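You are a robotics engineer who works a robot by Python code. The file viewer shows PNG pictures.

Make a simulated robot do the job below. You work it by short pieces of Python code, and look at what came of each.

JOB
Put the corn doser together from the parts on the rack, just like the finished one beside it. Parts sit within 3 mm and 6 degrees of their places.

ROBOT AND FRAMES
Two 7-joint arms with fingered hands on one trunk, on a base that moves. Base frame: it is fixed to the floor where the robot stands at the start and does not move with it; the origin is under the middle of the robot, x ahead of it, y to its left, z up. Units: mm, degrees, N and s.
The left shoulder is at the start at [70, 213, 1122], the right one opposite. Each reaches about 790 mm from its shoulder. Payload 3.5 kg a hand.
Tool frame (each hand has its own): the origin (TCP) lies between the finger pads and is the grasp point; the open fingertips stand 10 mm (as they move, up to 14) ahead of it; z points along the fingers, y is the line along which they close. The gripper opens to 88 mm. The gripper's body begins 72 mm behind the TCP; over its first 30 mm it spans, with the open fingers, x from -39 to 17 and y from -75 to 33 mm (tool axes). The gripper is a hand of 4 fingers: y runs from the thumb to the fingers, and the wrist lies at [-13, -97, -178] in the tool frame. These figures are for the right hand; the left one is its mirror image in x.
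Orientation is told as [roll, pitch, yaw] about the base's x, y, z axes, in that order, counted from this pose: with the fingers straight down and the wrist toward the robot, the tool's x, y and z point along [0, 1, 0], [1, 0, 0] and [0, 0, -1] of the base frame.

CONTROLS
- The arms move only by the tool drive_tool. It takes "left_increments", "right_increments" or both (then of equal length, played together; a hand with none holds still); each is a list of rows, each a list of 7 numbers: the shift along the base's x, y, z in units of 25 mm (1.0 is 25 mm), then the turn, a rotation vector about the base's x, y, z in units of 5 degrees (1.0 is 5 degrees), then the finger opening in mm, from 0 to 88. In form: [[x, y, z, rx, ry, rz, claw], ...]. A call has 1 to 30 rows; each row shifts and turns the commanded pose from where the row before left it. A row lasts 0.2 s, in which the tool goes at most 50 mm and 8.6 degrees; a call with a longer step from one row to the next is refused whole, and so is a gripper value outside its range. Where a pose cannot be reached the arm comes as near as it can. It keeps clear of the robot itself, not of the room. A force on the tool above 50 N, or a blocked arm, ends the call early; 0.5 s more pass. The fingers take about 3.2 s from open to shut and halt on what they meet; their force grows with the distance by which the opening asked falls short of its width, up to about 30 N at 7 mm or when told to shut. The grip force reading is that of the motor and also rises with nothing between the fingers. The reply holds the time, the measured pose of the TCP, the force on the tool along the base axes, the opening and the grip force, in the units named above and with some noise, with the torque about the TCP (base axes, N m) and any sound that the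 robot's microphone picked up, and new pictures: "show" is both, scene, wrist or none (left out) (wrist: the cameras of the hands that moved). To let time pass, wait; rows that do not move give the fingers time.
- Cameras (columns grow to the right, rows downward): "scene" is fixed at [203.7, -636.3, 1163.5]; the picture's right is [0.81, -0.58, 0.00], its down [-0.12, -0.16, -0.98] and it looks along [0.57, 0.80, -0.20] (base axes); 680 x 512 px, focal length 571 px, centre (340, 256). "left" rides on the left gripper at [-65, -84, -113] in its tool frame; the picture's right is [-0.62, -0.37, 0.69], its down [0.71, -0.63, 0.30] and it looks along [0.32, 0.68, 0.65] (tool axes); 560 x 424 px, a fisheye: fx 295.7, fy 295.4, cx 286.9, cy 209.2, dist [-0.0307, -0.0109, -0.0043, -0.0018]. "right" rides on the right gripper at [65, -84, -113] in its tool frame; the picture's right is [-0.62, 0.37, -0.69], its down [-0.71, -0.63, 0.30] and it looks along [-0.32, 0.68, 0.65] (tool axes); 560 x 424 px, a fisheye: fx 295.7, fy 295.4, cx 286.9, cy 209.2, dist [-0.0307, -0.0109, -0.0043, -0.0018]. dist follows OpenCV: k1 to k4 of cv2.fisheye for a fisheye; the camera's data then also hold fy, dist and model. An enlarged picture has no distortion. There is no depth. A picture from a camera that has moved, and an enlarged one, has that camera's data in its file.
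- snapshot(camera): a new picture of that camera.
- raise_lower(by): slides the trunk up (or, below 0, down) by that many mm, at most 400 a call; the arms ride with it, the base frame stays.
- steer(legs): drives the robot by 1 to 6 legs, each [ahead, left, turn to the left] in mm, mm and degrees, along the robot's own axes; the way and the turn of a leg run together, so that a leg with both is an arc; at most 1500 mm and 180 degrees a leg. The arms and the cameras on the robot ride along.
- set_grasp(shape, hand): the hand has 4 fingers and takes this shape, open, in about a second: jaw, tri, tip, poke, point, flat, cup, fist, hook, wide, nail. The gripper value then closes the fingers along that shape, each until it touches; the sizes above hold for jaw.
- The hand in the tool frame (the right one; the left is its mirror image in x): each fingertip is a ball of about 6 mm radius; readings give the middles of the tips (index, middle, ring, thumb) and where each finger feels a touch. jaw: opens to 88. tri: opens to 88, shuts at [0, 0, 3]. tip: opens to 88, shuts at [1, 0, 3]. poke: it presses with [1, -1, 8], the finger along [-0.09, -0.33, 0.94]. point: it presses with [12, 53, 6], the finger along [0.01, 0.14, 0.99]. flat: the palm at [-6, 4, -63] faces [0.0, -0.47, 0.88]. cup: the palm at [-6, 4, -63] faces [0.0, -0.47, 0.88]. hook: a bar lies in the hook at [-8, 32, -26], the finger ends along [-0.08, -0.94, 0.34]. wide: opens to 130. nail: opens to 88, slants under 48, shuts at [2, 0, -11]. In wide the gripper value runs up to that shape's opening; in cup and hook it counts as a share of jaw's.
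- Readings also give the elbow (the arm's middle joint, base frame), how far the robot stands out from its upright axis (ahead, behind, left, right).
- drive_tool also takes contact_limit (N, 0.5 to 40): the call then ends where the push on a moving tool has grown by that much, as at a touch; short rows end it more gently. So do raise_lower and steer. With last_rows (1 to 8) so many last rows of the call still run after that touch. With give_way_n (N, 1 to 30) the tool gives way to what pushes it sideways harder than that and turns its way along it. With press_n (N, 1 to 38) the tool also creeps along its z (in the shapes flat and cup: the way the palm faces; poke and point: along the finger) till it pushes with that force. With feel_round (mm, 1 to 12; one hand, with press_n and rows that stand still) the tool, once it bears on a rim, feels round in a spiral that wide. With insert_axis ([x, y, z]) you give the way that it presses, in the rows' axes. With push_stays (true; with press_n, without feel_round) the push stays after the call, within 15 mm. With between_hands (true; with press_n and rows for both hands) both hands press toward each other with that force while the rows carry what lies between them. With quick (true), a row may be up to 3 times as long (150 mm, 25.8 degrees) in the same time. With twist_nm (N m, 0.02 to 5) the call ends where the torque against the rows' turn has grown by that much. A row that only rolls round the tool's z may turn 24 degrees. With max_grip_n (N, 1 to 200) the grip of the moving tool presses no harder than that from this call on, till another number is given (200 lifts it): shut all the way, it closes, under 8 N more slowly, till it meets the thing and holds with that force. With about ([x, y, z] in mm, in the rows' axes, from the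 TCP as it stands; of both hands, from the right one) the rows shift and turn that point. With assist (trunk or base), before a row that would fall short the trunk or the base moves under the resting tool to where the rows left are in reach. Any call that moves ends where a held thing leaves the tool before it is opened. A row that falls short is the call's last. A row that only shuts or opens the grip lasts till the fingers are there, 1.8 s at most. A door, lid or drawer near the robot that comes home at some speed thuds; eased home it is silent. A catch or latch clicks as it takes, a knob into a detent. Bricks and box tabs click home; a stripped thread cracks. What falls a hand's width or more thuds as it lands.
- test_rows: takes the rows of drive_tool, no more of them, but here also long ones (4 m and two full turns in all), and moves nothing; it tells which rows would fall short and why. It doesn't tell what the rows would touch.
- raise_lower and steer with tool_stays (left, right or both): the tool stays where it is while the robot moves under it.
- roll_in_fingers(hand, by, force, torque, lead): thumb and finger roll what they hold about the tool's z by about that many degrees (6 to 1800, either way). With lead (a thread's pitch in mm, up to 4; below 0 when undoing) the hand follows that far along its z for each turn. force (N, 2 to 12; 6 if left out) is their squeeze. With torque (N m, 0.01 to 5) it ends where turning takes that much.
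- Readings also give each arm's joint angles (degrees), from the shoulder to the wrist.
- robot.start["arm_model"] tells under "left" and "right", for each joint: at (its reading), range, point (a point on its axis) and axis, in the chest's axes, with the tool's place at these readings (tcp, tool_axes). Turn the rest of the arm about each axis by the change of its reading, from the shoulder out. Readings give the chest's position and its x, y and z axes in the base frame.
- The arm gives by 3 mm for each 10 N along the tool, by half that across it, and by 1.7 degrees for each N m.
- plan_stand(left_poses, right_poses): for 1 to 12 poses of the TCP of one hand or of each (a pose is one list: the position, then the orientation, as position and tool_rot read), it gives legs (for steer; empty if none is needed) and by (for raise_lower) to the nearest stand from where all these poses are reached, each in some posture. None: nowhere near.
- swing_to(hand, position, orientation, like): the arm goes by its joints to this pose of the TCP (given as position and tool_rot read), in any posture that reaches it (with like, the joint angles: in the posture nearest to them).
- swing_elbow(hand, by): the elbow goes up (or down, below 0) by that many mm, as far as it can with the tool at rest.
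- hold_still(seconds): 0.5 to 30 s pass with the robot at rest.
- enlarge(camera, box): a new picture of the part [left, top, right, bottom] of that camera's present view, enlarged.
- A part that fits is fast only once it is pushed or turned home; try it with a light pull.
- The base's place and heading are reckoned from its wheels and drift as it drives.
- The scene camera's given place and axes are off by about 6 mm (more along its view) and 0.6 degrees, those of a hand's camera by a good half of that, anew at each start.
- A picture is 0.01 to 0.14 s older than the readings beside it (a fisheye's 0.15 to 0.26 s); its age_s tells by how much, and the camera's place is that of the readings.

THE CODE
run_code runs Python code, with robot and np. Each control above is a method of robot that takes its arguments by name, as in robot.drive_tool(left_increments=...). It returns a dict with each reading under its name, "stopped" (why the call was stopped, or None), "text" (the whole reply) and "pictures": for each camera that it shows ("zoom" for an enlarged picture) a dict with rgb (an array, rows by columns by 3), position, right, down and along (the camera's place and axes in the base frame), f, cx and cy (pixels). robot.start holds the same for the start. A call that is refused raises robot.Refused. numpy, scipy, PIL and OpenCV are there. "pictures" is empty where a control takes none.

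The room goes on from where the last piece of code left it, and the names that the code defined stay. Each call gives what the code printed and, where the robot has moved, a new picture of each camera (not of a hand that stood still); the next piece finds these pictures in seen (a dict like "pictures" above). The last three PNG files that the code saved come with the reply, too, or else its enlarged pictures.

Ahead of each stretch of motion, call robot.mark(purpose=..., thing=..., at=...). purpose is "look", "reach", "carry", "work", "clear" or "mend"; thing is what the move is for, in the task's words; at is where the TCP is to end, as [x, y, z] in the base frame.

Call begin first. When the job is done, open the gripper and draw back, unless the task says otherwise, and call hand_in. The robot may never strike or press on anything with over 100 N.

Request:
begin()

```text
The code runs in /workdir/runs/start0.
clock: 0.0
left_position: [519.3, 212.9, 1114.2]
left_tool_rot: [0.0, 0.1, 0.0]
left_wrist_force: [0.3, 1.5, 0.7]
left_moment: [0.01, -0.01, 0.0]
left_gripper_width: 87.6
left_grip_force: 0.0
left_shape: jaw
left_fingertips: [[-5.7, 49.4, 2.5], [8.9, 50.1, 2.7], [22.8, 49.7, -0.4], [0.2, -49.8, 1.0]]
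left_joint angles: [160.8, 29.7, 34.9, 106.5, 47.6, -18.3, -20.6]
left_elbow: [178.3, 347.7, 1364.9]
right_position: [486.8, -223.1, 1220.7]
right_tool_rot: [-0.1, 0.1, 0.0]
right_wrist_force: [-0.8, 0.8, -0.4]
right_moment: [0.02, -0.01, -0.01]
right_gripper_width: 87.5
right_grip_force: 0.1
right_shape: jaw
right_fingertips: [[4.8, 48.9, 2.0], [-9.3, 49.8, 3.3], [-23.4, 49.4, 0.3], [-0.7, -49.6, 0.8]]
right_joint angles: [165.6, 31.5, 47.7, 93.6, 68.2, -30.8, -34.0]
right_elbow: [153.6, -349.1, 1374.3]
trunk travel left (down, up): [-686.0, 154.0]
robot x, y, heading: [0.2, -0.3, -0.1]
stands out: [583.0, 265.0, 420.0, 427.0]
chest position: [3.7, -1.3, 1122.4]
chest axes: [[1.0, 0.0, -0.0025], [0.0, 1.0, 0.0], [0.0025, 0.0, 1.0]]
at 0 s; pictures: scene, right, left
```

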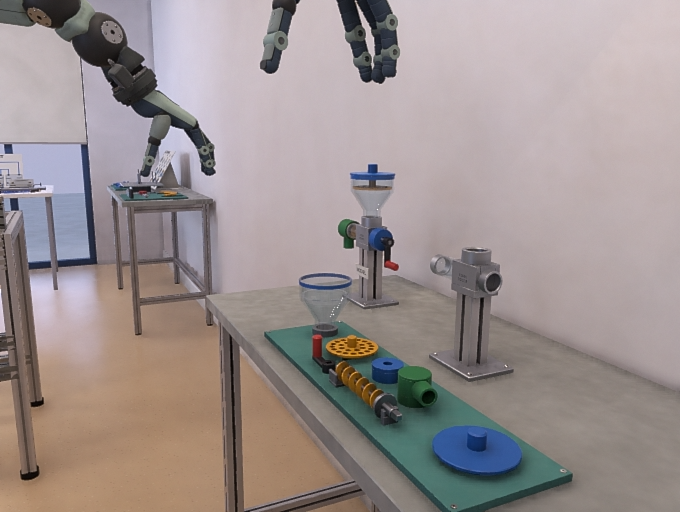

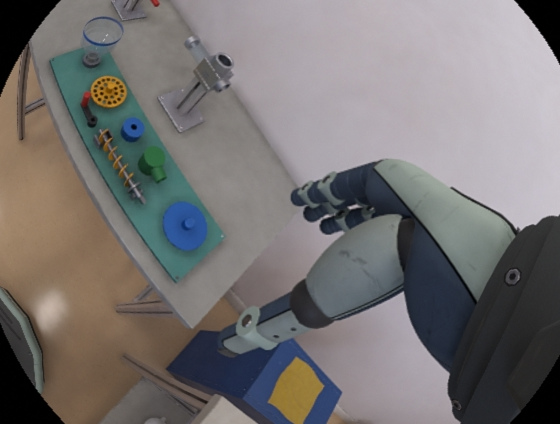

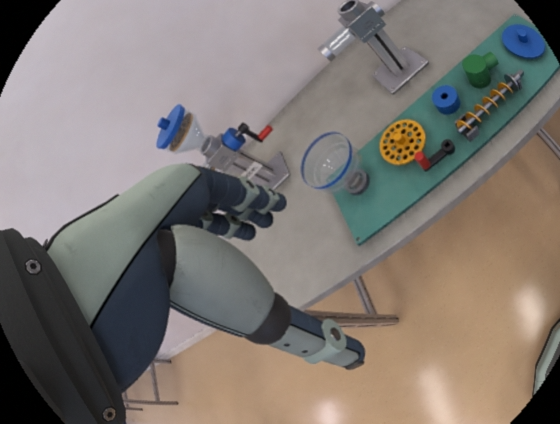

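```python
from PIL import Image
import cv2
print(robot.start.keys())
for k,v in robot.start['pictures'].items():
    print(k,{a:(b if a!='rgb' else b.shape) for a,b in v.items()})
print(robot.start['arm_model'])
r=robot.enlarge(camera='scene',box=[300,150,440,320])
z1=r['pictures']['zoom']; print({a:(b if a!='rgb' else b.shape) for a,b in z1.items()})
r=robot.enlarge(camera='scene',box=[410,235,530,390])
z2=r['pictures']['zoom']
r=robot.enlarge(camera='scene',box=[280,260,460,440])
z3=r['pictures']['zoom']
```

```text
dict_keys(['stopped', 'text', 'clock', 'left_position', 'left_tool_rot', 'left_wrist_force', 'left_moment', 'left_gripper_width', 'left_grip_force', 'left_shape', 'left_fingertips', 'left_joint angles', 'left_elbow', 'right_position', 'right_tool_rot', 'right_wrist_force', 'right_moment', 'right_gripper_width', 'right_grip_force', 'right_shape', 'right_fingertips', 'right_joint angles', 'right_elbow', 'trunk travel left (down, up)', 'robot x, y, heading', 'stands out', 'chest position', 'chest axes', 'pictures', 'arm_model'])
scene {'position': array([ 203.7, -636.3, 1163.5]), 'right': array([ 0.8121, -0.5835,  0.    ]), 'down': array([-0.118 , -0.1642, -0.9793]), 'along': array([ 0.5715,  0.7953, -0.2022]), 'f': 570.6, 'cx': 340.0, 'cy': 256.0, 'age_s': 0.073, 'rgb': (512, 680, 3)}
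right {'position': array([ 402.7, -157.8, 1333.2]), 'right': array([ 0.3695, -0.6204,  0.6919]), 'down': array([-0.6302, -0.7145, -0.304 ]), 'along': array([ 0.6829, -0.3236, -0.6549]), 'f': 295.7, 'cx': 286.9, 'cy': 209.2, 'fy': 295.4, 'dist': array([-0.0307, -0.0109, -0.0043, -0.0018]), 'model': 'fisheye', 'age_s': 0.248, 'rgb': (424, 560, 3)}
left {'position': array([ 435.5,  147.5, 1227.4]), 'right': array([-0.3694, -0.6186, -0.6934]), 'down': array([-0.6303,  0.715 , -0.3023]), 'along': array([ 0.6829,  0.3254, -0.6541]), 'f': 295.7, 'cx': 286.9, 'cy': 209.2, 'fy': 295.4, 'dist': array([-0.0307, -0.0109, -0.0043, -0.0018]), 'model': 'fisheye', 'age_s': 0.247, 'rgb': (424, 560, 3)}
{'left': {'at': [160.81, 29.7, 34.89, 106.48, 47.62, -18.27, -20.61], 'range': [[-66.0, 170.0], [-23.0, 147.0], [-147.0, 147.0], [2.0, 144.0], [-84.0, 84.0], [-115.0, 115.0], [-172.0, 172.0]], 'point': [[67.2, 145.4, 0.3], [67.2, 212.9, 0.3], [92.3, 256.8, 73.0], [175.9, 344.8, 242.6], [357.5, 217.7, 213.8], [415.9, 225.7, 172.0], [449.2, 225.7, 128.2]], 'axis': [[0.0, -1.0, 0.0], [-0.9452, 0.0, 0.3264], [-0.2835, -0.4956, -0.821], [0.4081, 0.7124, -0.5709], [0.518, 0.3343, 0.7874], [0.2803, -0.936, 0.213], [-0.605, 0.0, 0.7962]], 'slides': [False, False, False, False, False, False, False], 'tcp': [513.5, 213.1, -5.4], 'tool_axes': [[0.0, 1.0, 0.0], [1.0, 0.0, 0.004], [0.004, 0.0, -1.0]]}, 'right': {'at': [165.62, 31.47, 47.68, 93.64, 68.17, -30.81, -34.05], 'range': [[-66.0, 170.0], [-23.0, 147.0], [-147.0, 147.0], [2.0, 144.0], [-84.0, 84.0], [-115.0, 115.0], [-172.0, 172.0]], 'point': [[67.2, -145.4, 0.3], [67.2, -212.9, 0.3], [85.7, -259.1, 73.5], [150.6, -348.7, 250.3], [320.4, -215.8, 309.1], [382.4, -236.5, 278.2], [415.7, -236.5, 234.4]], 'axis': [[0.0, -1.0, 0.0], [0.9693, 0.0, -0.2458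], [0.2097, -0.522, 0.8268], [-0.6303, 0.5743, 0.5225], [-0.2567, 0.4809, -0.8383], [-0.4458, -0.8285, -0.3388], [0.605, 0.0, -0.7962]], 'slides': [False, False, False, False, False, False, False], 'tcp': [480.0, -223.9, 100.7], 'tool_axes': [[0.0001, 1.0, 0.0001], [1.0, -0.0001, 0.004], [0.004, 0.0001, -1.0]]}}
{'position': array([ 203.7, -636.3, 1163.5]), 'right': array([ 0.8121, -0.5835,  0.    ]), 'down': array([-0.118 , -0.1642, -0.9793]), 'along': array([ 0.5715,  0.7953, -0.2022]), 'f': 1718.6, 'cx': 249.6, 'cy': 319.2, 'age_s': 0.073, 'rgb': (512, 680, 3)}
at 0 s; pictures: 002_zoom.png, 003_zoom.png, 004_zoom.png
```

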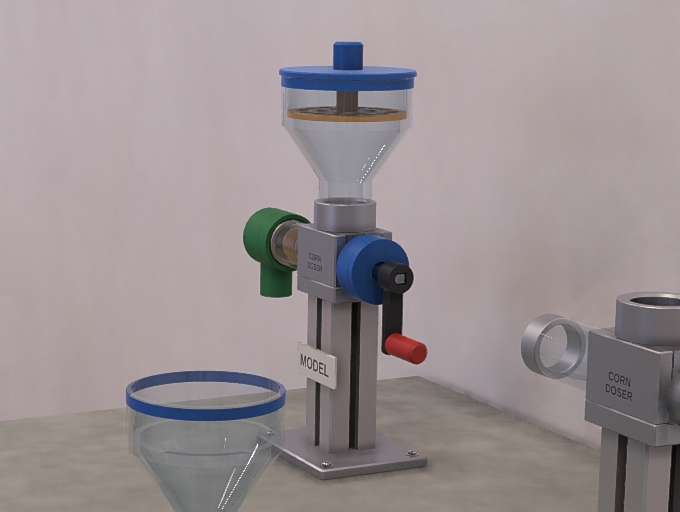

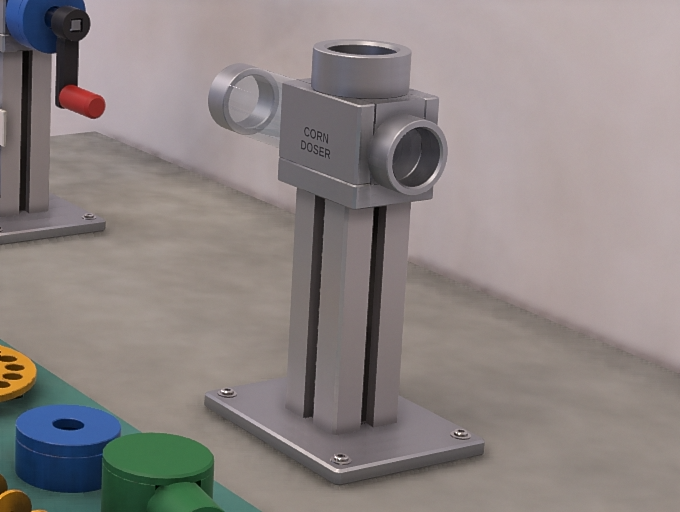

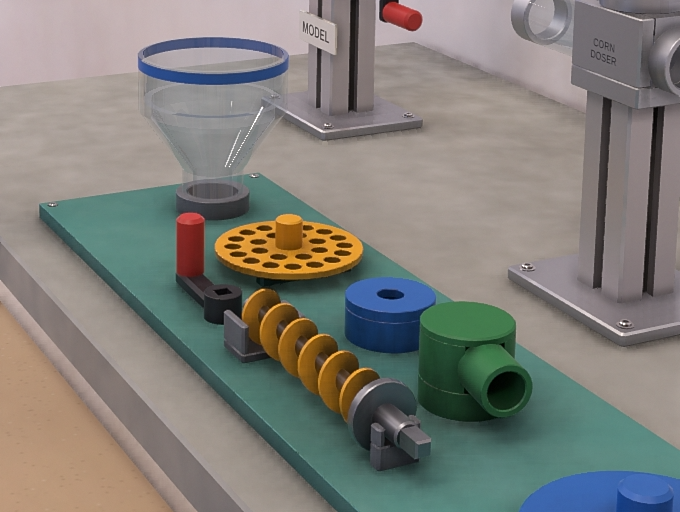

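```python
Z={}
def zoom(name,cam,box):
    r=robot.enlarge(camera=cam,box=box)
    Z[name]=r['pictures']['zoom']; return Z[name]
Z['z1']=z1;Z['z2']=z2;Z['z3']=z3
zoom('m_mid','scene',[325,205,415,275])
zoom('m_top','scene',[330,155,420,225])
zoom('h_top','scene',[420,235,515,305])
```

```text
at 0 s; pictures: 005_zoom.png, 006_zoom.png, 007_zoom.png
```

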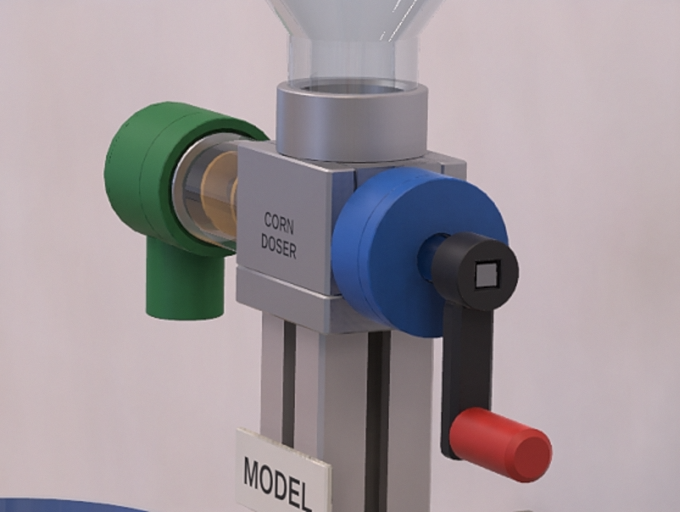

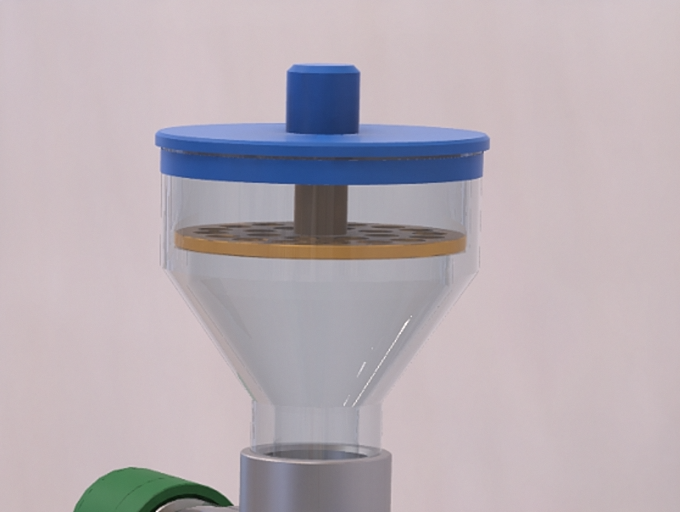

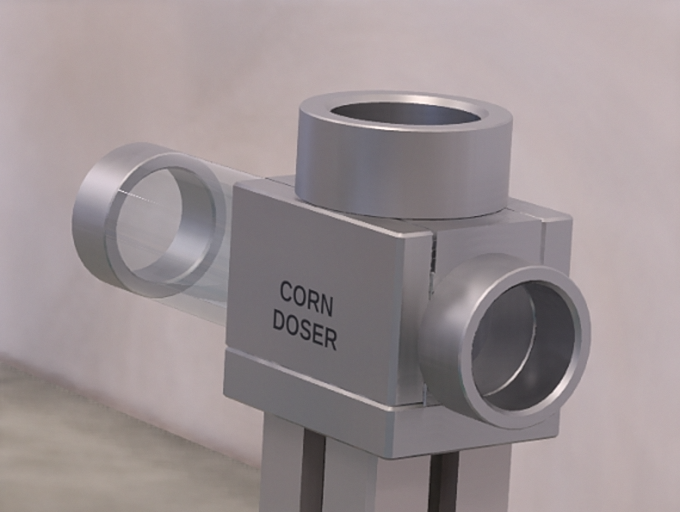

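```python
zoom('auger','scene',[320,355,420,430])
zoom('crank','scene',[300,315,390,382])
zoom('hopper','scene',[275,265,375,342])
```

```text
at 0 s; pictures: 008_zoom.png, 009_zoom.png, 010_zoom.png
```

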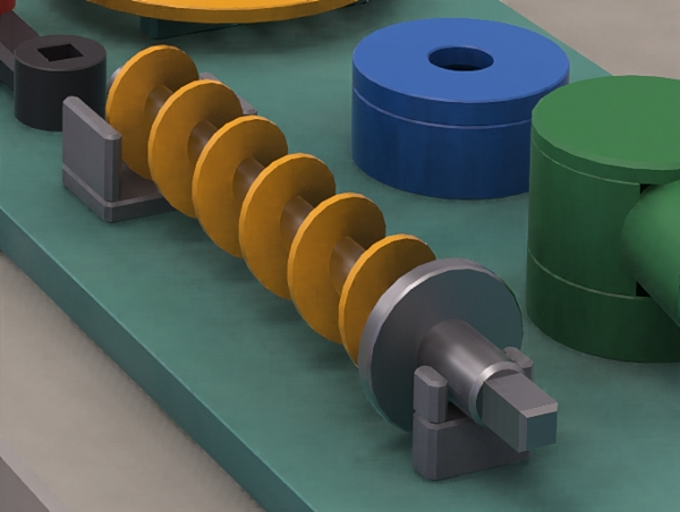

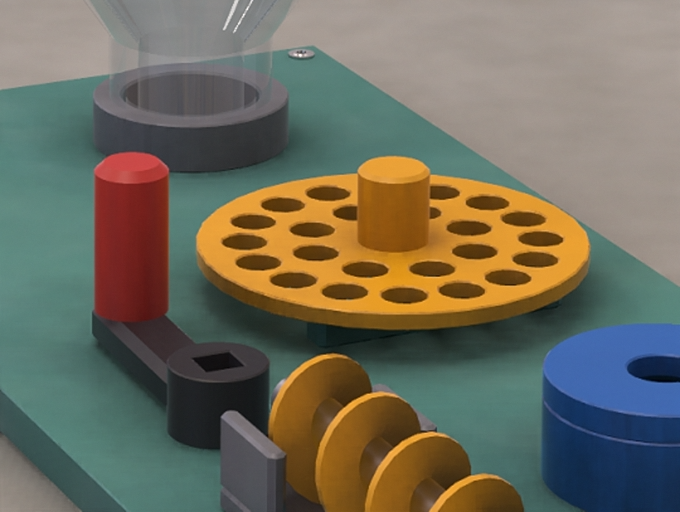

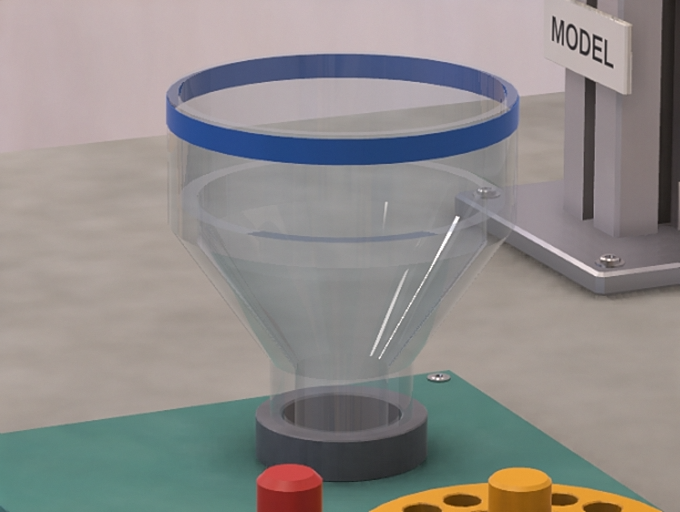

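```python
zoom('r_rack','right',[70,70,190,215])
zoom('r_house','right',[150,25,250,140])
zoom('l_model','left',[145,95,295,205])
```

```text
at 0 s; pictures: 011_zoom.png, 012_zoom.png, 013_zoom.png
```

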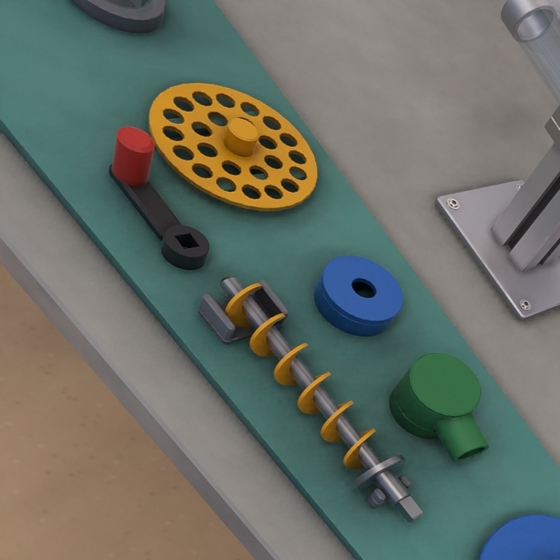

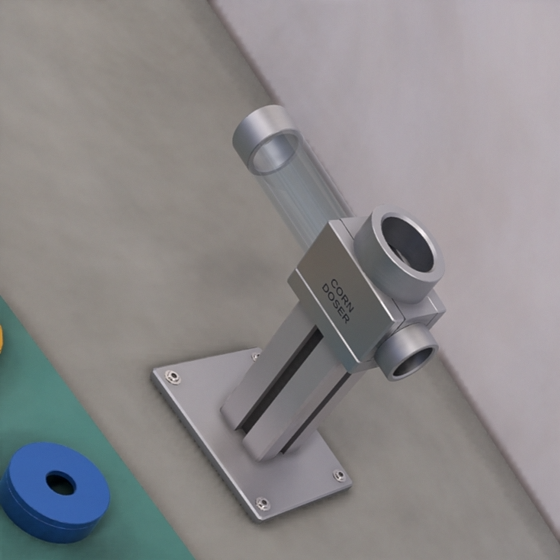

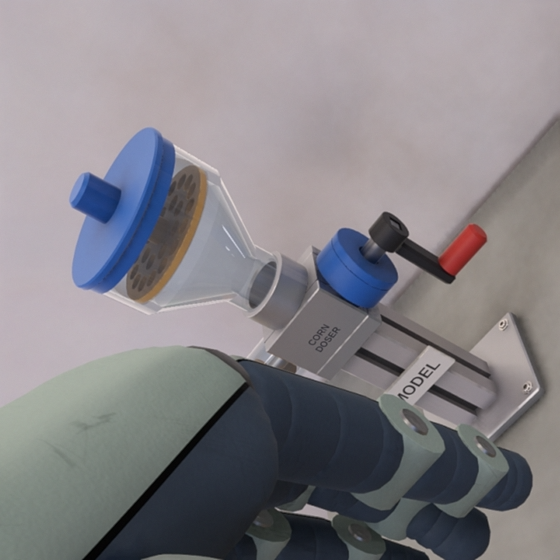

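```python
zoom('l_rack','left',[410,35,540,175])
zoom('l_house','left',[310,0,440,100])
zoom('l_hop','left',[295,105,460,210])
```

```text
at 0 s; pictures: 014_zoom.png, 015_zoom.png, 016_zoom.png
```

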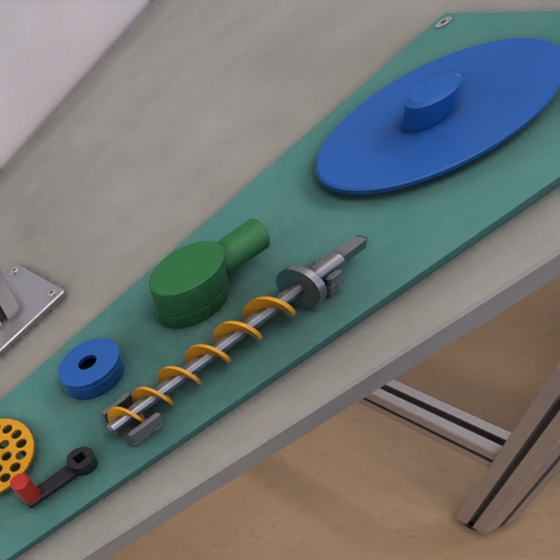

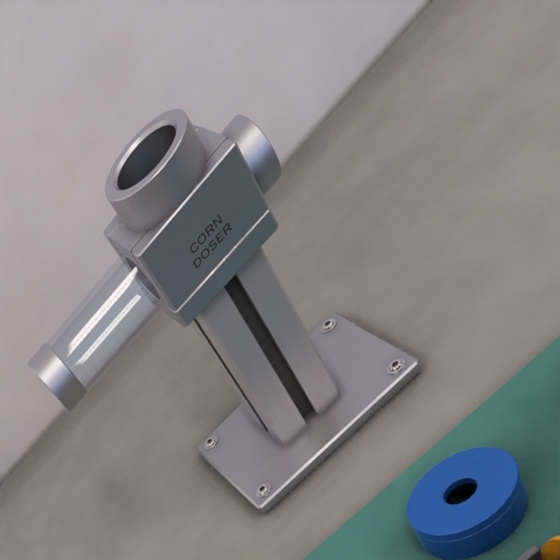

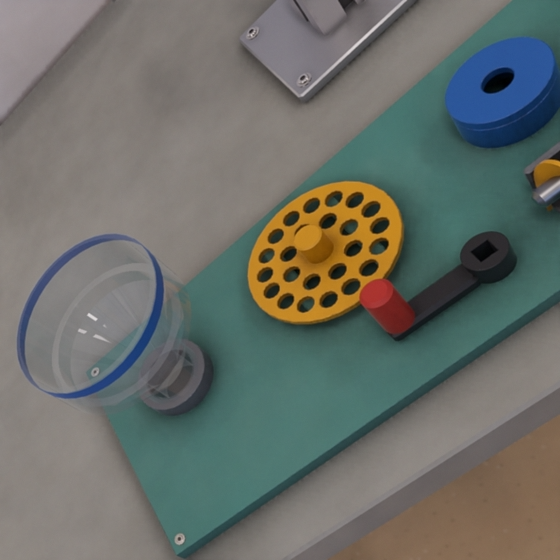

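```python
import numpy as np
from scipy.optimize import least_squares
from scipy.spatial.transform import Rotation as Rot
np.set_printoptions(precision=2,suppress=True,linewidth=160)
def ray(p,uv):
    u,v=uv
    if p.get('model')=='fisheye':
        K=np.array([[p['f'],0,p['cx']],[0,p['fy'],p['cy']],[0,0,1.]])
        x,y=cv2.fisheye.undistortPoints(np.array([[[u,v]]],float),K,np.array(p['dist'],float))[0,0]
    else:
        x=(u-p['cx'])/p['f'];y=(v-p['cy'])/p.get('fy',p['f'])
    d=x*p['right']+y*p['down']+p['along']
    return np.array(p['position'],float),d/np.linalg.norm(d)
def proj(p,X):
    X=np.atleast_2d(np.array(X,float))-p['position']
    M=np.linalg.inv(np.array([p['right'],p['down'],p['along']]).T)
    c=X@M.T
    if p.get('model')=='fisheye':
        r=np.hypot(c[:,0],c[:,1]);th=np.arctan2(r,c[:,2]);k=p['dist']
        td=th*(1+k[0]*th**2+k[1]*th**4+k[2]*th**6+k[3]*th**8)
        s=td/np.maximum(r,1e-9)
        return np.c_[p['f']*c[:,0]*s+p['cx'],p['fy']*c[:,1]*s+p['cy']]
    return np.c_[p['f']*c[:,0]/c[:,2]+p['cx'],p.get('fy',p['f'])*c[:,1]/c[:,2]+p['cy']]
def tri(obs):
    A=np.zeros((3,3));b=np.zeros(3);L=[]
    for p,uv in obs:
        if isinstance(p,str):p=Z[p]
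        o,d=ray(p,uv);M=np.eye(3)-np.outer(d,d);A+=M;b+=M@o;L.append((o,M))
    X=np.linalg.solve(A,b)
    return X,np.array([np.linalg.norm(M@(X-o)) for o,M in L])
for k in Z: print(k,{a:(b if a!='rgb' else b.shape) for a,b in Z[k].items()})
F={
'hs_FL':[('z2',(227,391)),('r_house',(173,376)),('l_house',(263,490))],
'hs_FR':[('z2',(341,457)),('r_house',(263,504)),('l_house',(395,366))],
'hs_BR':[('z2',(461,433)),('r_house',(339,475)),('l_house',(328,325))],
'cap':[('auger',(461,58)),('r_rack',(364,288)),('l_hop',(498,80))],
'hub':[('crank',(218,361)),('r_rack',(187,241)),('l_hop',(484,251))],
'red':[('crank',(132,165)),('r_rack',(134,140)),('l_hop',(377,294))],
'sieve':[('crank',(394,167)),('r_rack',(243,131)),('l_hop',(309,238))],
'top':[('h_top',(405,109)),('r_house',(408,243)),('l_house',(146,157))],
'lidm':[('m_top',(323,67)),('l_model',(81,190))],
}
for k,v in F.items(): print(k,*tri(v))
```

```text
z1 {'position': array([ 203.7, -636.3, 1163.5]), 'right': array([ 0.81, -0.58,  0.  ]), 'down': array([-0.12, -0.16, -0.98]), 'along': array([ 0.57,  0.8 , -0.2 ]), 'f': 1718.6, 'cx': 249.6, 'cy': 319.2, 'age_s': 0.073, 'rgb': (512, 680, 3)}
z2 {'position': array([ 203.7, -636.3, 1163.5]), 'right': array([ 0.81, -0.58,  0.  ]), 'down': array([-0.12, -0.16, -0.98]), 'along': array([ 0.57,  0.8 , -0.2 ]), 'f': 1884.9, 'cx': -89.4, 'cy': 69.4, 'age_s': 0.073, 'rgb': (512, 680, 3)}
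z3 {'position': array([ 203.7, -636.3, 1163.5]), 'right': array([ 0.81, -0.58,  0.  ]), 'down': array([-0.12, -0.16, -0.98]), 'along': array([ 0.57,  0.8 , -0.2 ]), 'f': 1623.1, 'cx': 254.7, 'cy': -11.4, 'age_s': 0.073, 'rgb': (512, 680, 3)}
m_mid {'position': array([ 203.7, -636.3, 1163.5]), 'right': array([ 0.81, -0.58,  0.  ]), 'down': array([-0.12, -0.16, -0.98]), 'along': array([ 0.57,  0.8 , -0.2 ]), 'f': 4173.6, 'cx': 120.6, 'cy': 373.0, 'age_s': 0.073, 'rgb': (512, 680, 3)}
m_top {'position': array([ 203.7, -636.3, 1163.5]), 'right': array([ 0.81, -0.58,  0.  ]), 'down': array([-0.12, -0.16, -0.98]), 'along': array([ 0.57,  0.8 , -0.2 ]), 'f': 4173.6, 'cx': 84.0, 'cy': 738.7, 'age_s': 0.073, 'rgb': (512, 680, 3)}
h_top {'position': array([ 203.7, -636.3, 1163.5]), 'right': array([ 0.81, -0.58,  0.  ]), 'down': array([-0.12, -0.16, -0.98]), 'along': array([ 0.57,  0.8 , -0.2 ]), 'f': 4084.4, 'cx': -572.6, 'cy': 155.8, 'age_s': 0.073, 'rgb': (512, 680, 3)}
auger {'position': array([ 203.7, -636.3, 1163.5]), 'right': array([ 0.81, -0.58,  0.  ]), 'down': array([-0.12, -0.16, -0.98]), 'along': array([ 0.57,  0.8 , -0.2 ]), 'f': 3880.2, 'cx': 136.0, 'cy': -672.2, 'age_s': 0.073, 'rgb': (512, 680, 3)}
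crank {'position': array([ 203.7, -636.3, 1163.5]), 'right': array([ 0.81, -0.58,  0.  ]), 'down': array([-0.12, -0.16, -0.98]), 'along': array([ 0.57,  0.8 , -0.2 ]), 'f': 4311.3, 'cx': 302.2, 'cy': -442.9, 'age_s': 0.073, 'rgb': (512, 680, 3)}
hopper {'position': array([ 203.7, -636.3, 1163.5]), 'right': array([ 0.81, -0.58,  0.  ]), 'down': array([-0.12, -0.16, -0.98]), 'along': array([ 0.57,  0.8 , -0.2 ]), 'f': 3794.2, 'cx': 439.7, 'cy': -59.8, 'age_s': 0.073, 'rgb': (512, 680, 3)}
r_rack {'position': array([ 402.7, -157.8, 1333.2]), 'right': array([ 0.37, -0.62,  0.69]), 'down': array([-0.63, -0.71, -0.3 ]), 'along': array([ 0.68, -0.32, -0.65]), 'f': 769.8, 'cx': 822.7, 'cy': 534.5, 'age_s': 0.248, 'rgb': (560, 560, 3)}
r_house {'position': array([ 402.7, -157.8, 1333.2]), 'right': array([ 0.37, -0.62,  0.69]), 'down': array([-0.63, -0.71, -0.3 ]), 'along': array([ 0.68, -0.32, -0.65]), 'f': 963.9, 'cx': 635.5, 'cy': 791.5, 'age_s': 0.248, 'rgb': (560, 560, 3)}
l_model {'position': array([ 435.5,  147.5, 1227.4]), 'right': array([-0.37, -0.62, -0.69]), 'down': array([-0.63,  0.71, -0.3 ]), 'along': array([ 0.68,  0.33, -0.65]), 'f': 947.4, 'cx': 532.2, 'cy': 500.9, 'age_s': 0.247, 'rgb': (560, 560, 3)}
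l_rack {'position': array([ 435.5,  147.5, 1227.4]), 'right': array([-0.37, -0.62, -0.69]), 'down': array([-0.63,  0.71, -0.3 ]), 'along': array([ 0.68,  0.33, -0.65]), 'f': 454.8, 'cx': -203.7, 'cy': 571.0, 'age_s': 0.247, 'rgb': (560, 560, 3)}
l_house {'position': array([ 435.5,  147.5, 1227.4]), 'right': array([-0.37, -0.62, -0.69]), 'down': array([-0.63,  0.71, -0.3 ]), 'along': array([ 0.68,  0.33, -0.65]), 'f': 827.1, 'cx': -68.6, 'cy': 870.9, 'age_s': 0.247, 'rgb': (560, 560, 3)}
l_hop {'position': array([ 435.5,  147.5, 1227.4]), 'right': array([-0.37, -0.62, -0.69]), 'down': array([-0.63,  0.71, -0.3 ]), 'along': array([ 0.68,  0.33, -0.65]), 'f': 813.2, 'cx': -22.3, 'cy': 453.8, 'age_s': 0.247, 'rgb': (560, 560, 3)}
hs_FL [875.59  14.67 806.11] [3.25 4.3  1.71]
hs_FR [859.52 -76.47 805.64] [3.15 3.81 1.44]
hs_BR [931.34 -88.97 804.87] [3.21 3.88 1.72]
cap [741.7  -16.49 830.5 ] [3.5  4.51 1.8 ]
hub [681.34  53.16 822.89] [3.51 4.72 1.76]
red [690.39 100.01 849.18] [2.48 3.97 1.77]
sieve [757.07  94.78 836.33] [2.56 3.97 1.68]
top [902.94 -37.99 991.52] [2.05 2.98 1.45]
lidm [1002.92  352.72 1107.66] [0.11 0.11]
at 0 s; pictures: none, as the robot has not moved
```

```python
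R0=np.array([[0,1,0],[1,0,0],[0,0,-1.]]).T
def rpy2R(rpy): return Rot.from_euler('xyz',rpy,degrees=True).as_matrix()@R0
def R2rpy(R): return Rot.from_matrix(R@R0.T).as_euler('xyz',degrees=True)
def tips(st,h):
    return np.array(st[h+'_position'])+np.array(st[h+'_fingertips'])@rpy2R(st[h+'_tool_rot']).T
def save(name,img): Image.fromarray(img).save(name+'.png')
def drawpts(p,X,rad=None,col=(255,0,0),img=None):
    img=p['rgb'].copy() if img is None else img
    X=np.atleast_2d(X)
    for x,uv in zip(X,proj(p,X)):
        if not np.all(np.abs(uv)<5000): continue
        r=2 if rad is None else rad*p['f']/np.dot(x-p['position'],p['along'])
        cv2.circle(img,(int(round((uv[0]-.5)*16)),int(round((uv[1]-.5)*16))),int(abs(r)*16),col,1,cv2.LINE_AA,4)
    return img
st=robot.start
p=zoom('s_rt','scene',[250,0,410,100]); save('a',drawpts(p,tips(st,'right'),6))
p=zoom('s_lt','scene',[95,45,235,190]); save('b',drawpts(p,tips(st,'left'),6))
p=zoom('r_t','right',[200,160,400,370]); save('c',drawpts(p,tips(st,'right'),6))
for i in range(3):
    r=robot.snapshot(camera='right'); print(r.keys(), r['pictures']['right']['position'], r['pictures']['right']['along']*100)
print(r['text'])
```

```text
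dict_keys(['stopped', 'text', 'taken', 'pictures']) [ 402.7 -157.8 1333.2] [ 68.29 -32.36 -65.49]
dict_keys(['stopped', 'text', 'taken', 'pictures']) [ 402.7 -157.8 1333.2] [ 68.29 -32.36 -65.49]
dict_keys(['stopped', 'text', 'taken', 'pictures']) [ 402.7 -157.8 1333.2] [ 68.29 -32.36 -65.49]
taken
at 0 s; pictures: a.png, b.png, c.png
```

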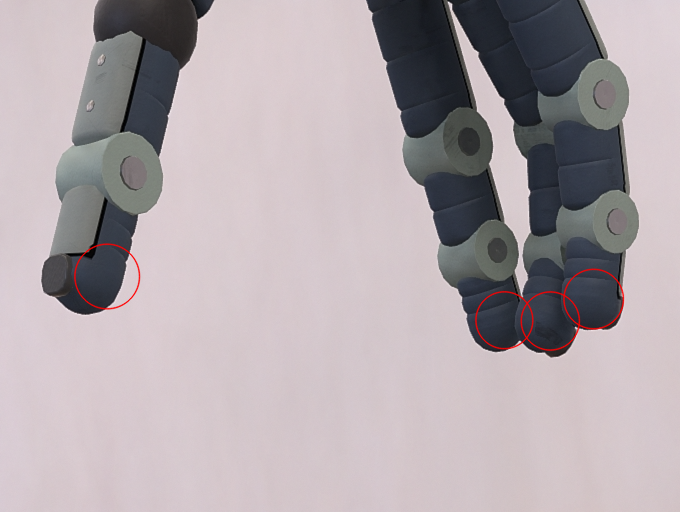

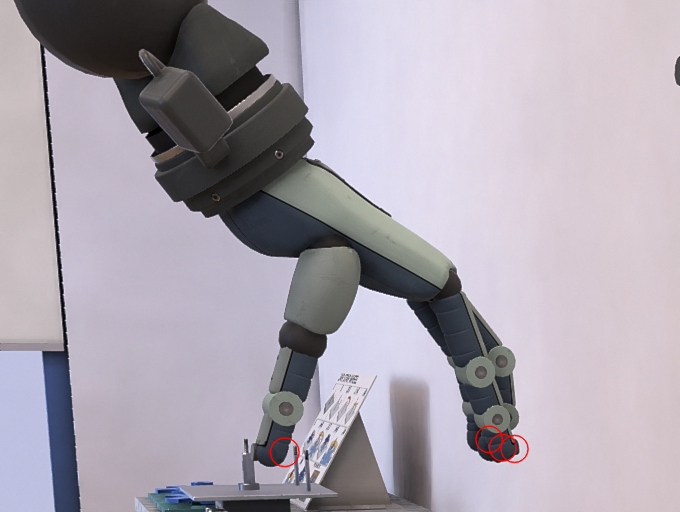

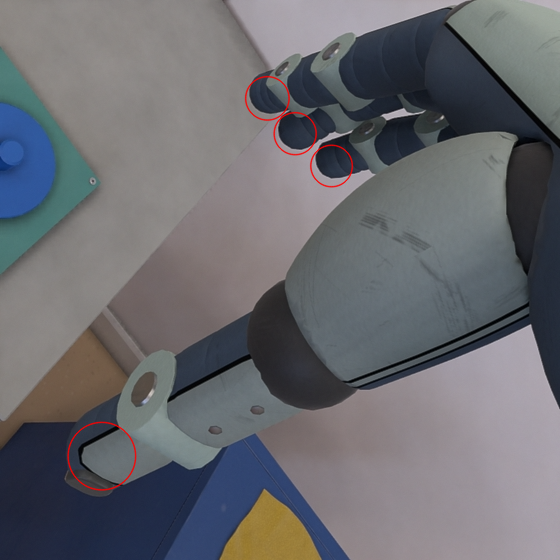

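```python
S0=robot.start['pictures']
def zoomat(name,cam,X,half,base=None,show=False):
    """enlarge round the 3D point X with half-size 'half' mm"""
    p=(base or S0)[cam]
    X=np.array(X,float)
    d=X-p['position'];D=np.linalg.norm(d)
    uv=proj(p,X)[0]; h=p['f']*half/D
    H,W=p['rgb'].shape[:2]
    hx=h*(680/512 if cam=='scene' else 1)
    box=[max(0,uv[0]-hx),max(0,uv[1]-h),min(W,uv[0]+hx),min(H,uv[1]+h)]
    z=zoom(name,cam,[float(round(b)) for b in box]); z['cam']=cam
    return z
for k in Z: Z[k]['cam']='right' if k.startswith('r_') else 'left' if k.startswith('l_') else 'scene'
zoom('s_lid','scene',[425,410,580,512])['cam']='scene'
zoom('r_lid','right',[145,190,235,290])['cam']='right'
zoom('r_hop','right',[45,5,150,90])['cam']='right'
```

```text
at 0 s; pictures: 023_zoom.png, 024_zoom.png, 025_zoom.png
```

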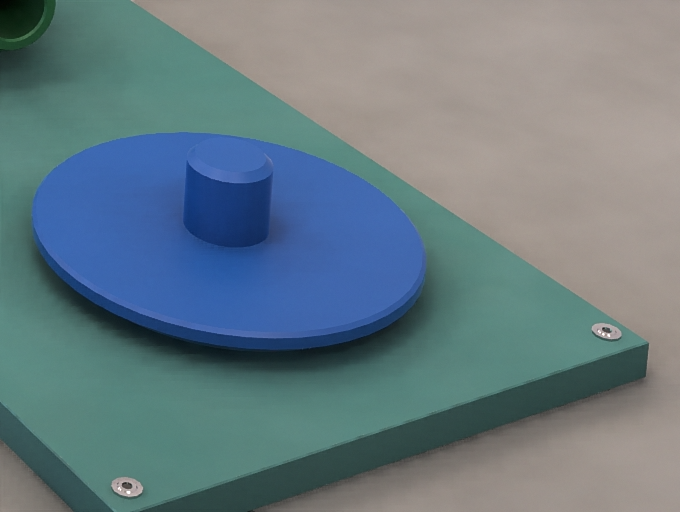

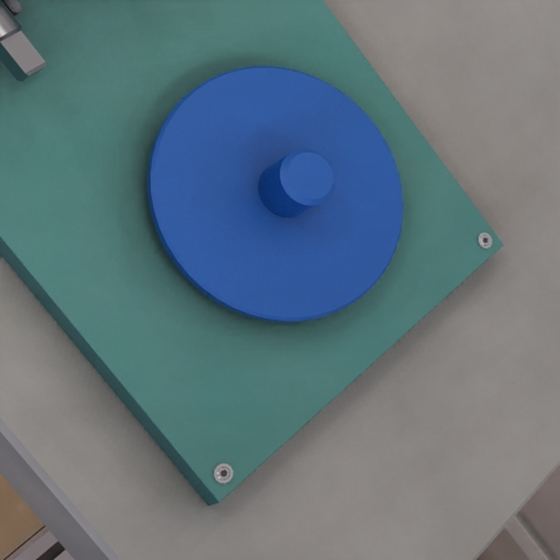

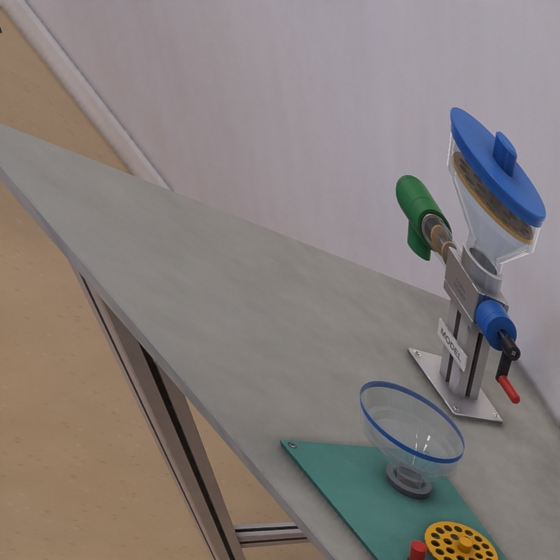

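```python
zoom('s_spout','scene',[365,350,455,418])['cam']='scene'
zoom('r_aug','right',[108,140,175,210])['cam']='right'
zoom('s_mfoot','scene',[325,255,415,322])['cam']='scene'
```

```text
at 0 s; pictures: 026_zoom.png, 027_zoom.png, 028_zoom.png
```

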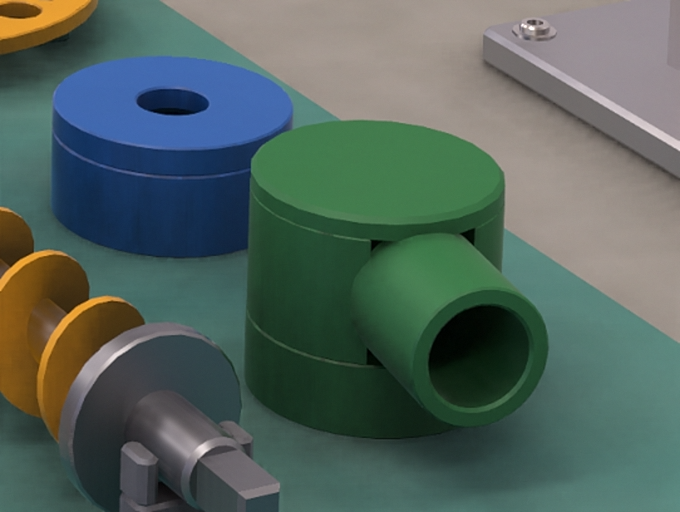

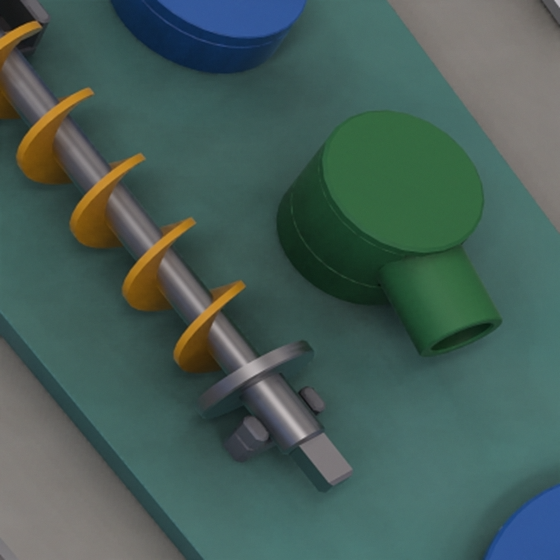

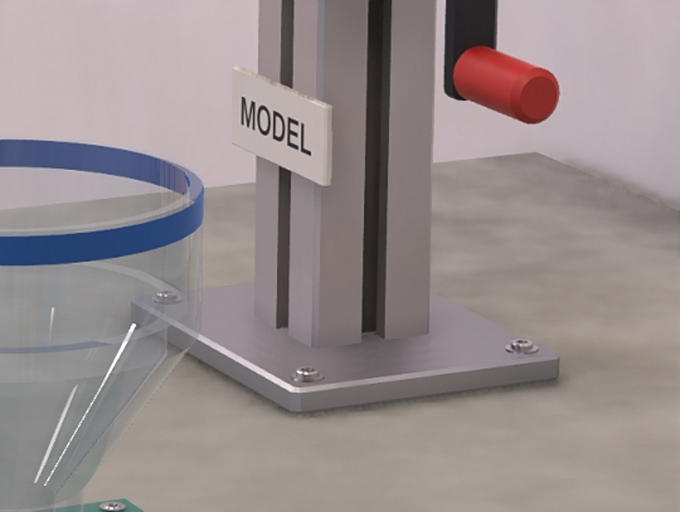

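```python
F.update({
'rk_BR':[('s_lid',(606.5,330)),('r_lid',(485,240.5)),('l_rack',(443.5,21.5))],
'rk_FR':[('s_lid',(127,486)),('r_lid',(224,473))],
'rk_FL':[('z3',(52,205.5)),('l_hop',(180,539)),('r_hop',(292.5,445))],
'rk_BL':[('crank',(301,52.5)),('l_hop',(95.5,372))],
'lid':[('s_lid',(230,156)),('r_lid',(308,178)),('l_rack',(434,88))],
'ms_FR':[('s_mfoot',(307,371)),('l_model',(527,387)),('r_hop',(458,409))],
'ms_BR':[('s_mfoot',(521,343)),('l_model',(503,324))],
'hs_BL':[('l_house',(210,442))],
'spout':[('s_spout',(378,169)),('r_aug',(403,181)),('l_rack',(187,267))],
})
F['hs_FL'][0]=('s_spout',(535,23))
def corr(p,c):
    """apply camera correction c (3 transl in cam axes, 3 rot deg in cam axes)"""
    R=np.array([p['right'],p['down'],p['along']]).T
    U,_,Vt=np.linalg.svd(R);R=U@Vt
    q=dict(p);q['position']=p['position']+R@c[:3]
    R2=R@Rot.from_rotvec(np.radians(c[3:])).as_matrix()
    q['right'],q['down'],q['along']=R2.T
    return q
cams=['scene','right','left'];names=list(F)
X0=np.array([tri(F[k])[0] if len(F[k])>1 else [947,2,805] for k in names])
tr=tips(st,'right');tl=tips(st,'left')
known=[('s_rt',(93,282),tr[3]),('s_rt',(497,322),tr[0]),('s_rt',(546,322),tr[1]),('s_rt',(590,299),tr[2]),('s_lt',(272,452),tl[3]),
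       ('r_t',(267,96),tr[0]),('r_t',(296,132),tr[1]),('r_t',(332,161),tr[2])]
def res(x,pr=False):
    C=dict(zip(cams,x[:18].reshape(3,6)));X=dict(zip(names,x[18:].reshape(-1,3)));r=[]
    for k in names:
        for n,uv in F[k]:
            e=proj(corr(Z[n],C[Z[n]['cam']]),X[k])[0]-uv
            if pr:print(k,n,e)
            r+=list(e/1.0)
    for n,uv,P in known:
        q=corr(Z[n],C[Z[n]['cam']]);e=(proj(q,P)[0]-uv)*np.linalg.norm(P-q['position'])/q['f']
        if pr:print(n,e)
        r+=list(e/1.5)
    for g in (['rk_BR','rk_FR','rk_FL','rk_BL'],['hs_FL','hs_FR','hs_BR','hs_BL','ms_FR','ms_BR']):
        z=np.array([X[k][2] for k in g]);r+=list((z-z.mean())/0.1)
    r+=list(C['scene']/[4,4,6,.4,.4,.4])+list(C['right']/[2.2,2.2,3,.22,.22,.22])+list(C['left']/[2.2,2.2,3,.22,.22,.22])
    return np.array(r)
s=least_squares(res,np.r_[np.zeros(18),X0.ravel()],loss='soft_l1')
res(s.x,True);C0=dict(zip(cams,s.x[:18].reshape(3,6)));XP=dict(zip(names,s.x[18:].reshape(-1,3)))
print(C0);
for k in XP:print(k,XP[k])
for a,b in [('rk_FR','rk_FL'),('rk_BR','rk_BL'),('hs_FR','hs_FL'),('hs_BR','hs_BL'),('hs_FR','hs_BR'),('ms_FR','ms_BR')]:
    d=XP[b]-XP[a];print(a,b,np.linalg.norm(d),np.degrees(np.arctan2(d[1],d[0])))
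```

```text
hs_FL s_spout [0.07 0.8 ]
hs_FL r_house [-0.24  0.02]
hs_FL l_house [-0.82  0.05]
hs_FR z2 [-0.03 -0.2 ]
hs_FR r_house [-0.12 -1.02]
hs_FR l_house [ 0.47 -0.45]
hs_BR z2 [-0.48 -1.19]
hs_BR r_house [ 0.52 -0.11]
hs_BR l_house [ 0.31 -0.41]
cap auger [ 0.33 -0.27]
cap r_rack [-0.56  0.47]
cap l_hop [0.16 0.47]
hub crank [ 0.36 -0.16]
hub r_rack [-0.75  0.32]
hub l_hop [0.11 0.27]
red crank [-0.9   0.38]
red r_rack [ 1.19 -0.36]
red l_hop [-0.5  -1.34]
sieve crank [-0.29  0.36]
sieve r_rack [ 0.13 -0.67]
sieve l_hop [-0.2  -1.45]
top h_top [-0.09  0.2 ]
top r_house [-0.17  0.18]
top l_house [-0.62 -0.46]
lidm m_top [ 0.06 -0.18]
lidm l_model [0.24 0.2 ]
rk_BR s_lid [ 0.14 -0.14]
rk_BR r_lid [-0.11  0.26]
rk_BR l_rack [0.04 0.37]
rk_FR s_lid [ 0.65 -0.05]
rk_FR r_lid [-1.75  0.09]
rk_FL z3 [ 0.78 -1.41]
rk_FL l_hop [0.22 0.4 ]
rk_FL r_hop [-0.44  0.58]
rk_BL crank [ 0.12 -0.28]
rk_BL l_hop [0.45 0.38]
lid s_lid [-0.23  0.17]
lid r_lid [ 0.66 -0.58]
lid l_rack [0.63 0.43]
ms_FR s_mfoot [0.21 0.36]
ms_FR l_model [-0.14 -0.05]
ms_FR r_hop [-2.13 -0.35]
ms_BR s_mfoot [ 0.07 -0.12]
ms_BR l_model [0.21 0.22]
hs_BL l_house [ 0. -0.]
spout s_spout [-0.49 -0.1 ]
spout r_aug [1.23 0.77]
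spout l_rack [-1.47  0.98]
s_rt [-0.22 -1.38]
s_rt [ 0.48 -0.04]
s_rt [-0.04  0.2 ]
s_rt [-0.01  0.41]
s_lt [ 0.34 -0.1 ]
r_t [ 0.18 -0.38]
r_t [-0.19 -0.64]
r_t [-0.17  0.27]
{'scene': array([ 2.82, -3.67,  9.72, -0.04, -0.02, -0.38]), 'right': array([ 0.28,  1.19, -1.59,  0.03, -0.13,  0.03]), 'left': array([-2.48, -0.55,  3.91,  0.18, -0.05, -0.02])}
hs_FL [876.54  16.01 809.32]
hs_FR [860.04 -74.88 809.28]
hs_BR [930.84 -87.49 809.27]
cap [743.15 -15.14 832.82]
hub [683.24  54.38 824.93]
red [692.63 100.98 851.32]
sieve [758.73  95.66 838.97]
top [903.41 -36.38 993.6 ]
lidm [1003.29  352.58 1109.18]
rk_BR [ 740.19 -315.05  810.46]
rk_FR [ 596.6  -289.39  810.47]
rk_FL [695.42 268.86 810.46]
rk_BL [839.32 243.23 810.46]
lid [ 687.42 -237.66  839.44]
ms_FR [959.74 314.34 809.3 ]
ms_BR [1030.62  301.86  809.29]
hs_BL [947.71   3.22 809.29]
spout [722.88 -95.57 851.55]
rk_FR rk_FL 566.9287382860409 79.9621510588024
rk_BR rk_BL 567.0065797524201 79.93147155872815
hs_FR hs_FL 92.37480105658493 79.70590649678212
hs_BR hs_BL 92.272096787001 79.46381706563858
hs_FR hs_BR 71.91733670341907 -10.099037252961882
ms_FR ms_BR 71.9726644030524 -9.987080705335284
at 0 s; pictures: none, as the robot has not moved
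```

```python
psi=-10.05
def Rz(a): return Rot.from_euler('z',a,degrees=True).as_matrix()
def Rx(a): return Rot.from_euler('x',a,degrees=True).as_matrix()
def Ry(a): return Rot.from_euler('y',a,degrees=True).as_matrix()
RT=Rz(psi);OT=np.array([903.6,-36.0,0])
toT=lambda X:(np.array(X)-OT)@RT
frT=lambda x:np.array(x)@RT.T+OT
CC=C0
def cz(n): return corr(Z[n],CC[Z[n]['cam']])
def hit(n,uv,ax,val):
    o,d=ray(cz(n),uv);o=toT(o);d=d@RT;t=(val-o[ax])/d[ax];return o+t*d
def triT(obs): 
    X,e=tri([(cz(n),uv) for n,uv in obs]);return toT(X),e
def rad(n,uv,c,a):
    o,d=ray(cz(n),uv);o=toT(o);d=d@RT;m=np.cross(d,a);m/=np.linalg.norm(m);return np.dot(o-c,m)
for k in XP:print(k,toT(XP[k]))
ez=np.array([0,0,1.]);ev=np.array([0,1.,0])
print('stub face',triT([('h_top',(528,346)),('r_house',(413,361))]), hit('h_top',(528,346),0,0))
c=hit('h_top',(528,346),0,0)
for uv in [(530,266),(522,427),(591,345),(461,350),(531,280),(522,412),(581,345),(472,350),(574,345)]:
    x=hit('h_top',uv,1,c[1]);print(uv,x,np.linalg.norm(x-c))
print('block corners',triT([('h_top',(402,236)),('r_house',(392,322)),('l_house',(234,143))]),triT([('h_top',(234,185)),('r_house',(329,222)),('l_house',(134,254))]))
print('block bottom',triT([('h_top',(390,459)),('r_house',(352,373))]))
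print('ring inner face c',hit('h_top',(166,225),0,0),hit('r_house',(272,152),0,0))
print('ring r',rad('r_house',(236,146),c,ev),rad('r_house',(290,117),c,ev))
print('ring end',hit('l_house',(28,362),2,c[2]+15),hit('l_house',(48,386),0,0),hit('r_house',(258,123),0,0))
t=toT(XP['top']);print('socket r',rad('h_top',(297,150),t,ez),rad('h_top',(511,160),t,ez),'inner',rad('h_top',(331,112),t,ez),rad('h_top',(481,116),t,ez))
t=toT(XP['cap']);print('cap r',rad('s_spout',(52,160),t,ez),rad('s_spout',(293,110),t,ez),'inner',rad('s_spout',(137,101),t,ez),rad('s_spout',(210,102),t,ez))
t=toT(XP['spout']);print('spout r',rad('s_spout',(248,260),t,ez),rad('s_spout',(504,220),t,ez))
print('spout tube end',triT([('s_spout',(481,358)),('r_aug',(462,335))]))
print('auger end',triT([('auger',(541,430))  ,('r_aug',(335,483))]), 'top corners',triT([('auger',(523,412)),('r_aug',(331,483))]),triT([('auger',(557,403)),('r_aug',(352,470))]))
print('auger tip',triT([('r_rack',(227,282)),('l_rack',(113,427))]))
print('collar',triT([('auger',(446,352)),('r_aug',(259,383))]))
print('shoulder',triT([('auger',(500,395)),('r_aug',(303,440))]))
print('hopper rim',triT([('hopper',(343,97)),('l_hop',(88,314)),('r_hop',(412,420))]))
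print('hopper ring',triT([('crank',(191,98)),('l_hop',(174,374))]))
print('model crank',triT([('m_mid',(487,274)),('l_model',(397,224))]))
print('model handle',triT([('m_mid',(535,457)),('l_model',(478,233))]))
print('model cap',triT([('m_mid',(440,257)),('l_model',(368,254))]))
```

```text
hs_FL [-35.72  46.49 809.32]
hs_FR [-36.11 -45.89 809.28]
hs_BR [ 35.81 -45.95 809.27]
cap [-161.63   -7.46  832.82]
hub [-232.75   50.54  824.93]
red [-231.64   98.06  851.32]
sieve [-165.62  104.35  838.97]
top [ -0.12  -0.41 993.6 ]
lidm [  30.35  400.01 1109.18]
rk_BR [-112.21 -303.28  810.46]
rk_FR [-258.07 -303.08  810.47]
rk_FL [-258.19  263.85  810.46]
rk_BL [-112.02  263.72  810.46]
lid [-177.67 -236.29  839.44]
ms_FR [ -5.86 354.76 809.3 ]
ms_BR [ 66.11 354.84 809.29]
hs_BL [ 36.59  46.32 809.29]
spout [-167.55  -90.19  851.55]
stub face (array([  1.7 , -43.03, 949.56]), array([0.12, 0.12])) [  0.   -44.84 950.09]
(530, 266) [ -0.82 -44.84 967.69] 17.62319427533902
(522, 427) [ -0.25 -44.84 932.22] 17.864447065117567
(591, 345) [ 17.33 -44.84 948.49] 17.39820348718276
(461, 350) [-18.05 -44.84 951.11] 18.078631085019882
(531, 280) [ -0.31 -44.84 964.59] 14.502303580557335
(522, 412) [ -0.51 -44.84 935.58] 14.51859337357897
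(581, 345) [ 14.55 -44.84 948.78] 14.610100737019629
(472, 350) [-15.1  -44.84 950.8 ] 15.114829381773554
(574, 345) [ 12.62 -44.84 948.99] 12.663149088321354
block corners (array([-22.88, -29.62, 973.21]), array([0.13, 0.72, 0.84])) (array([-21.64,  29.64, 973.59]), array([1.47, 0.95, 2.05]))
block bottom (array([-21.9 , -29.82, 924.39]), array([1.05, 1.05]))
ring inner face c [  0.    85.79 949.66] [  0.    87.39 948.94]
ring r -15.77358622814578 18.13145875227214
ring end [ 11.54  98.88 965.09] [  0.    99.34 951.83] [  0.   102.03 951.97]
socket r -22.823438117167335 23.258660139606796 inner -15.878815656901219 16.324311239089674
cap r -23.961589330579706 23.86545935238911 inner -7.1998456504158135 7.348123194102965
spout r -22.8987090245543 23.007473811045774
spout tube end (array([-174.02, -134.52,  835.41]), array([0.44, 0.44]))
auger end (array([-230.22, -153.77,  827.67]), array([0.05, 0.05])) top corners (array([-233.63, -153.6 ,  832.03]), array([0.33, 0.33])) (array([-226.33, -153.3 ,  832.06]), array([0.28, 0.28]))
auger tip (array([-232.14,   18.74,  831.48]), array([0.21, 0.21]))
collar (array([-229.68, -119.37,  827.42]), array([0.37, 0.37]))
shoulder (array([-229.84, -138.98,  827.65]), array([0.1, 0.1]))
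hopper rim (array([-167.52,  213.9 ,  913.15]), array([1.85, 1.29, 2.67]))
hopper ring (array([-166.04,  213.64,  821.05]), array([0.16, 0.16]))
model crank (array([ 29.93, 316.85, 949.74]), array([0.24, 0.24]))
model handle (array([ 33.27, 293.37, 900.06]), array([0.05, 0.05]))
model cap (array([ 31.1 , 345.5 , 950.44]), array([0.8, 0.8]))
at 0 s; pictures: none, as the robot has not moved
```

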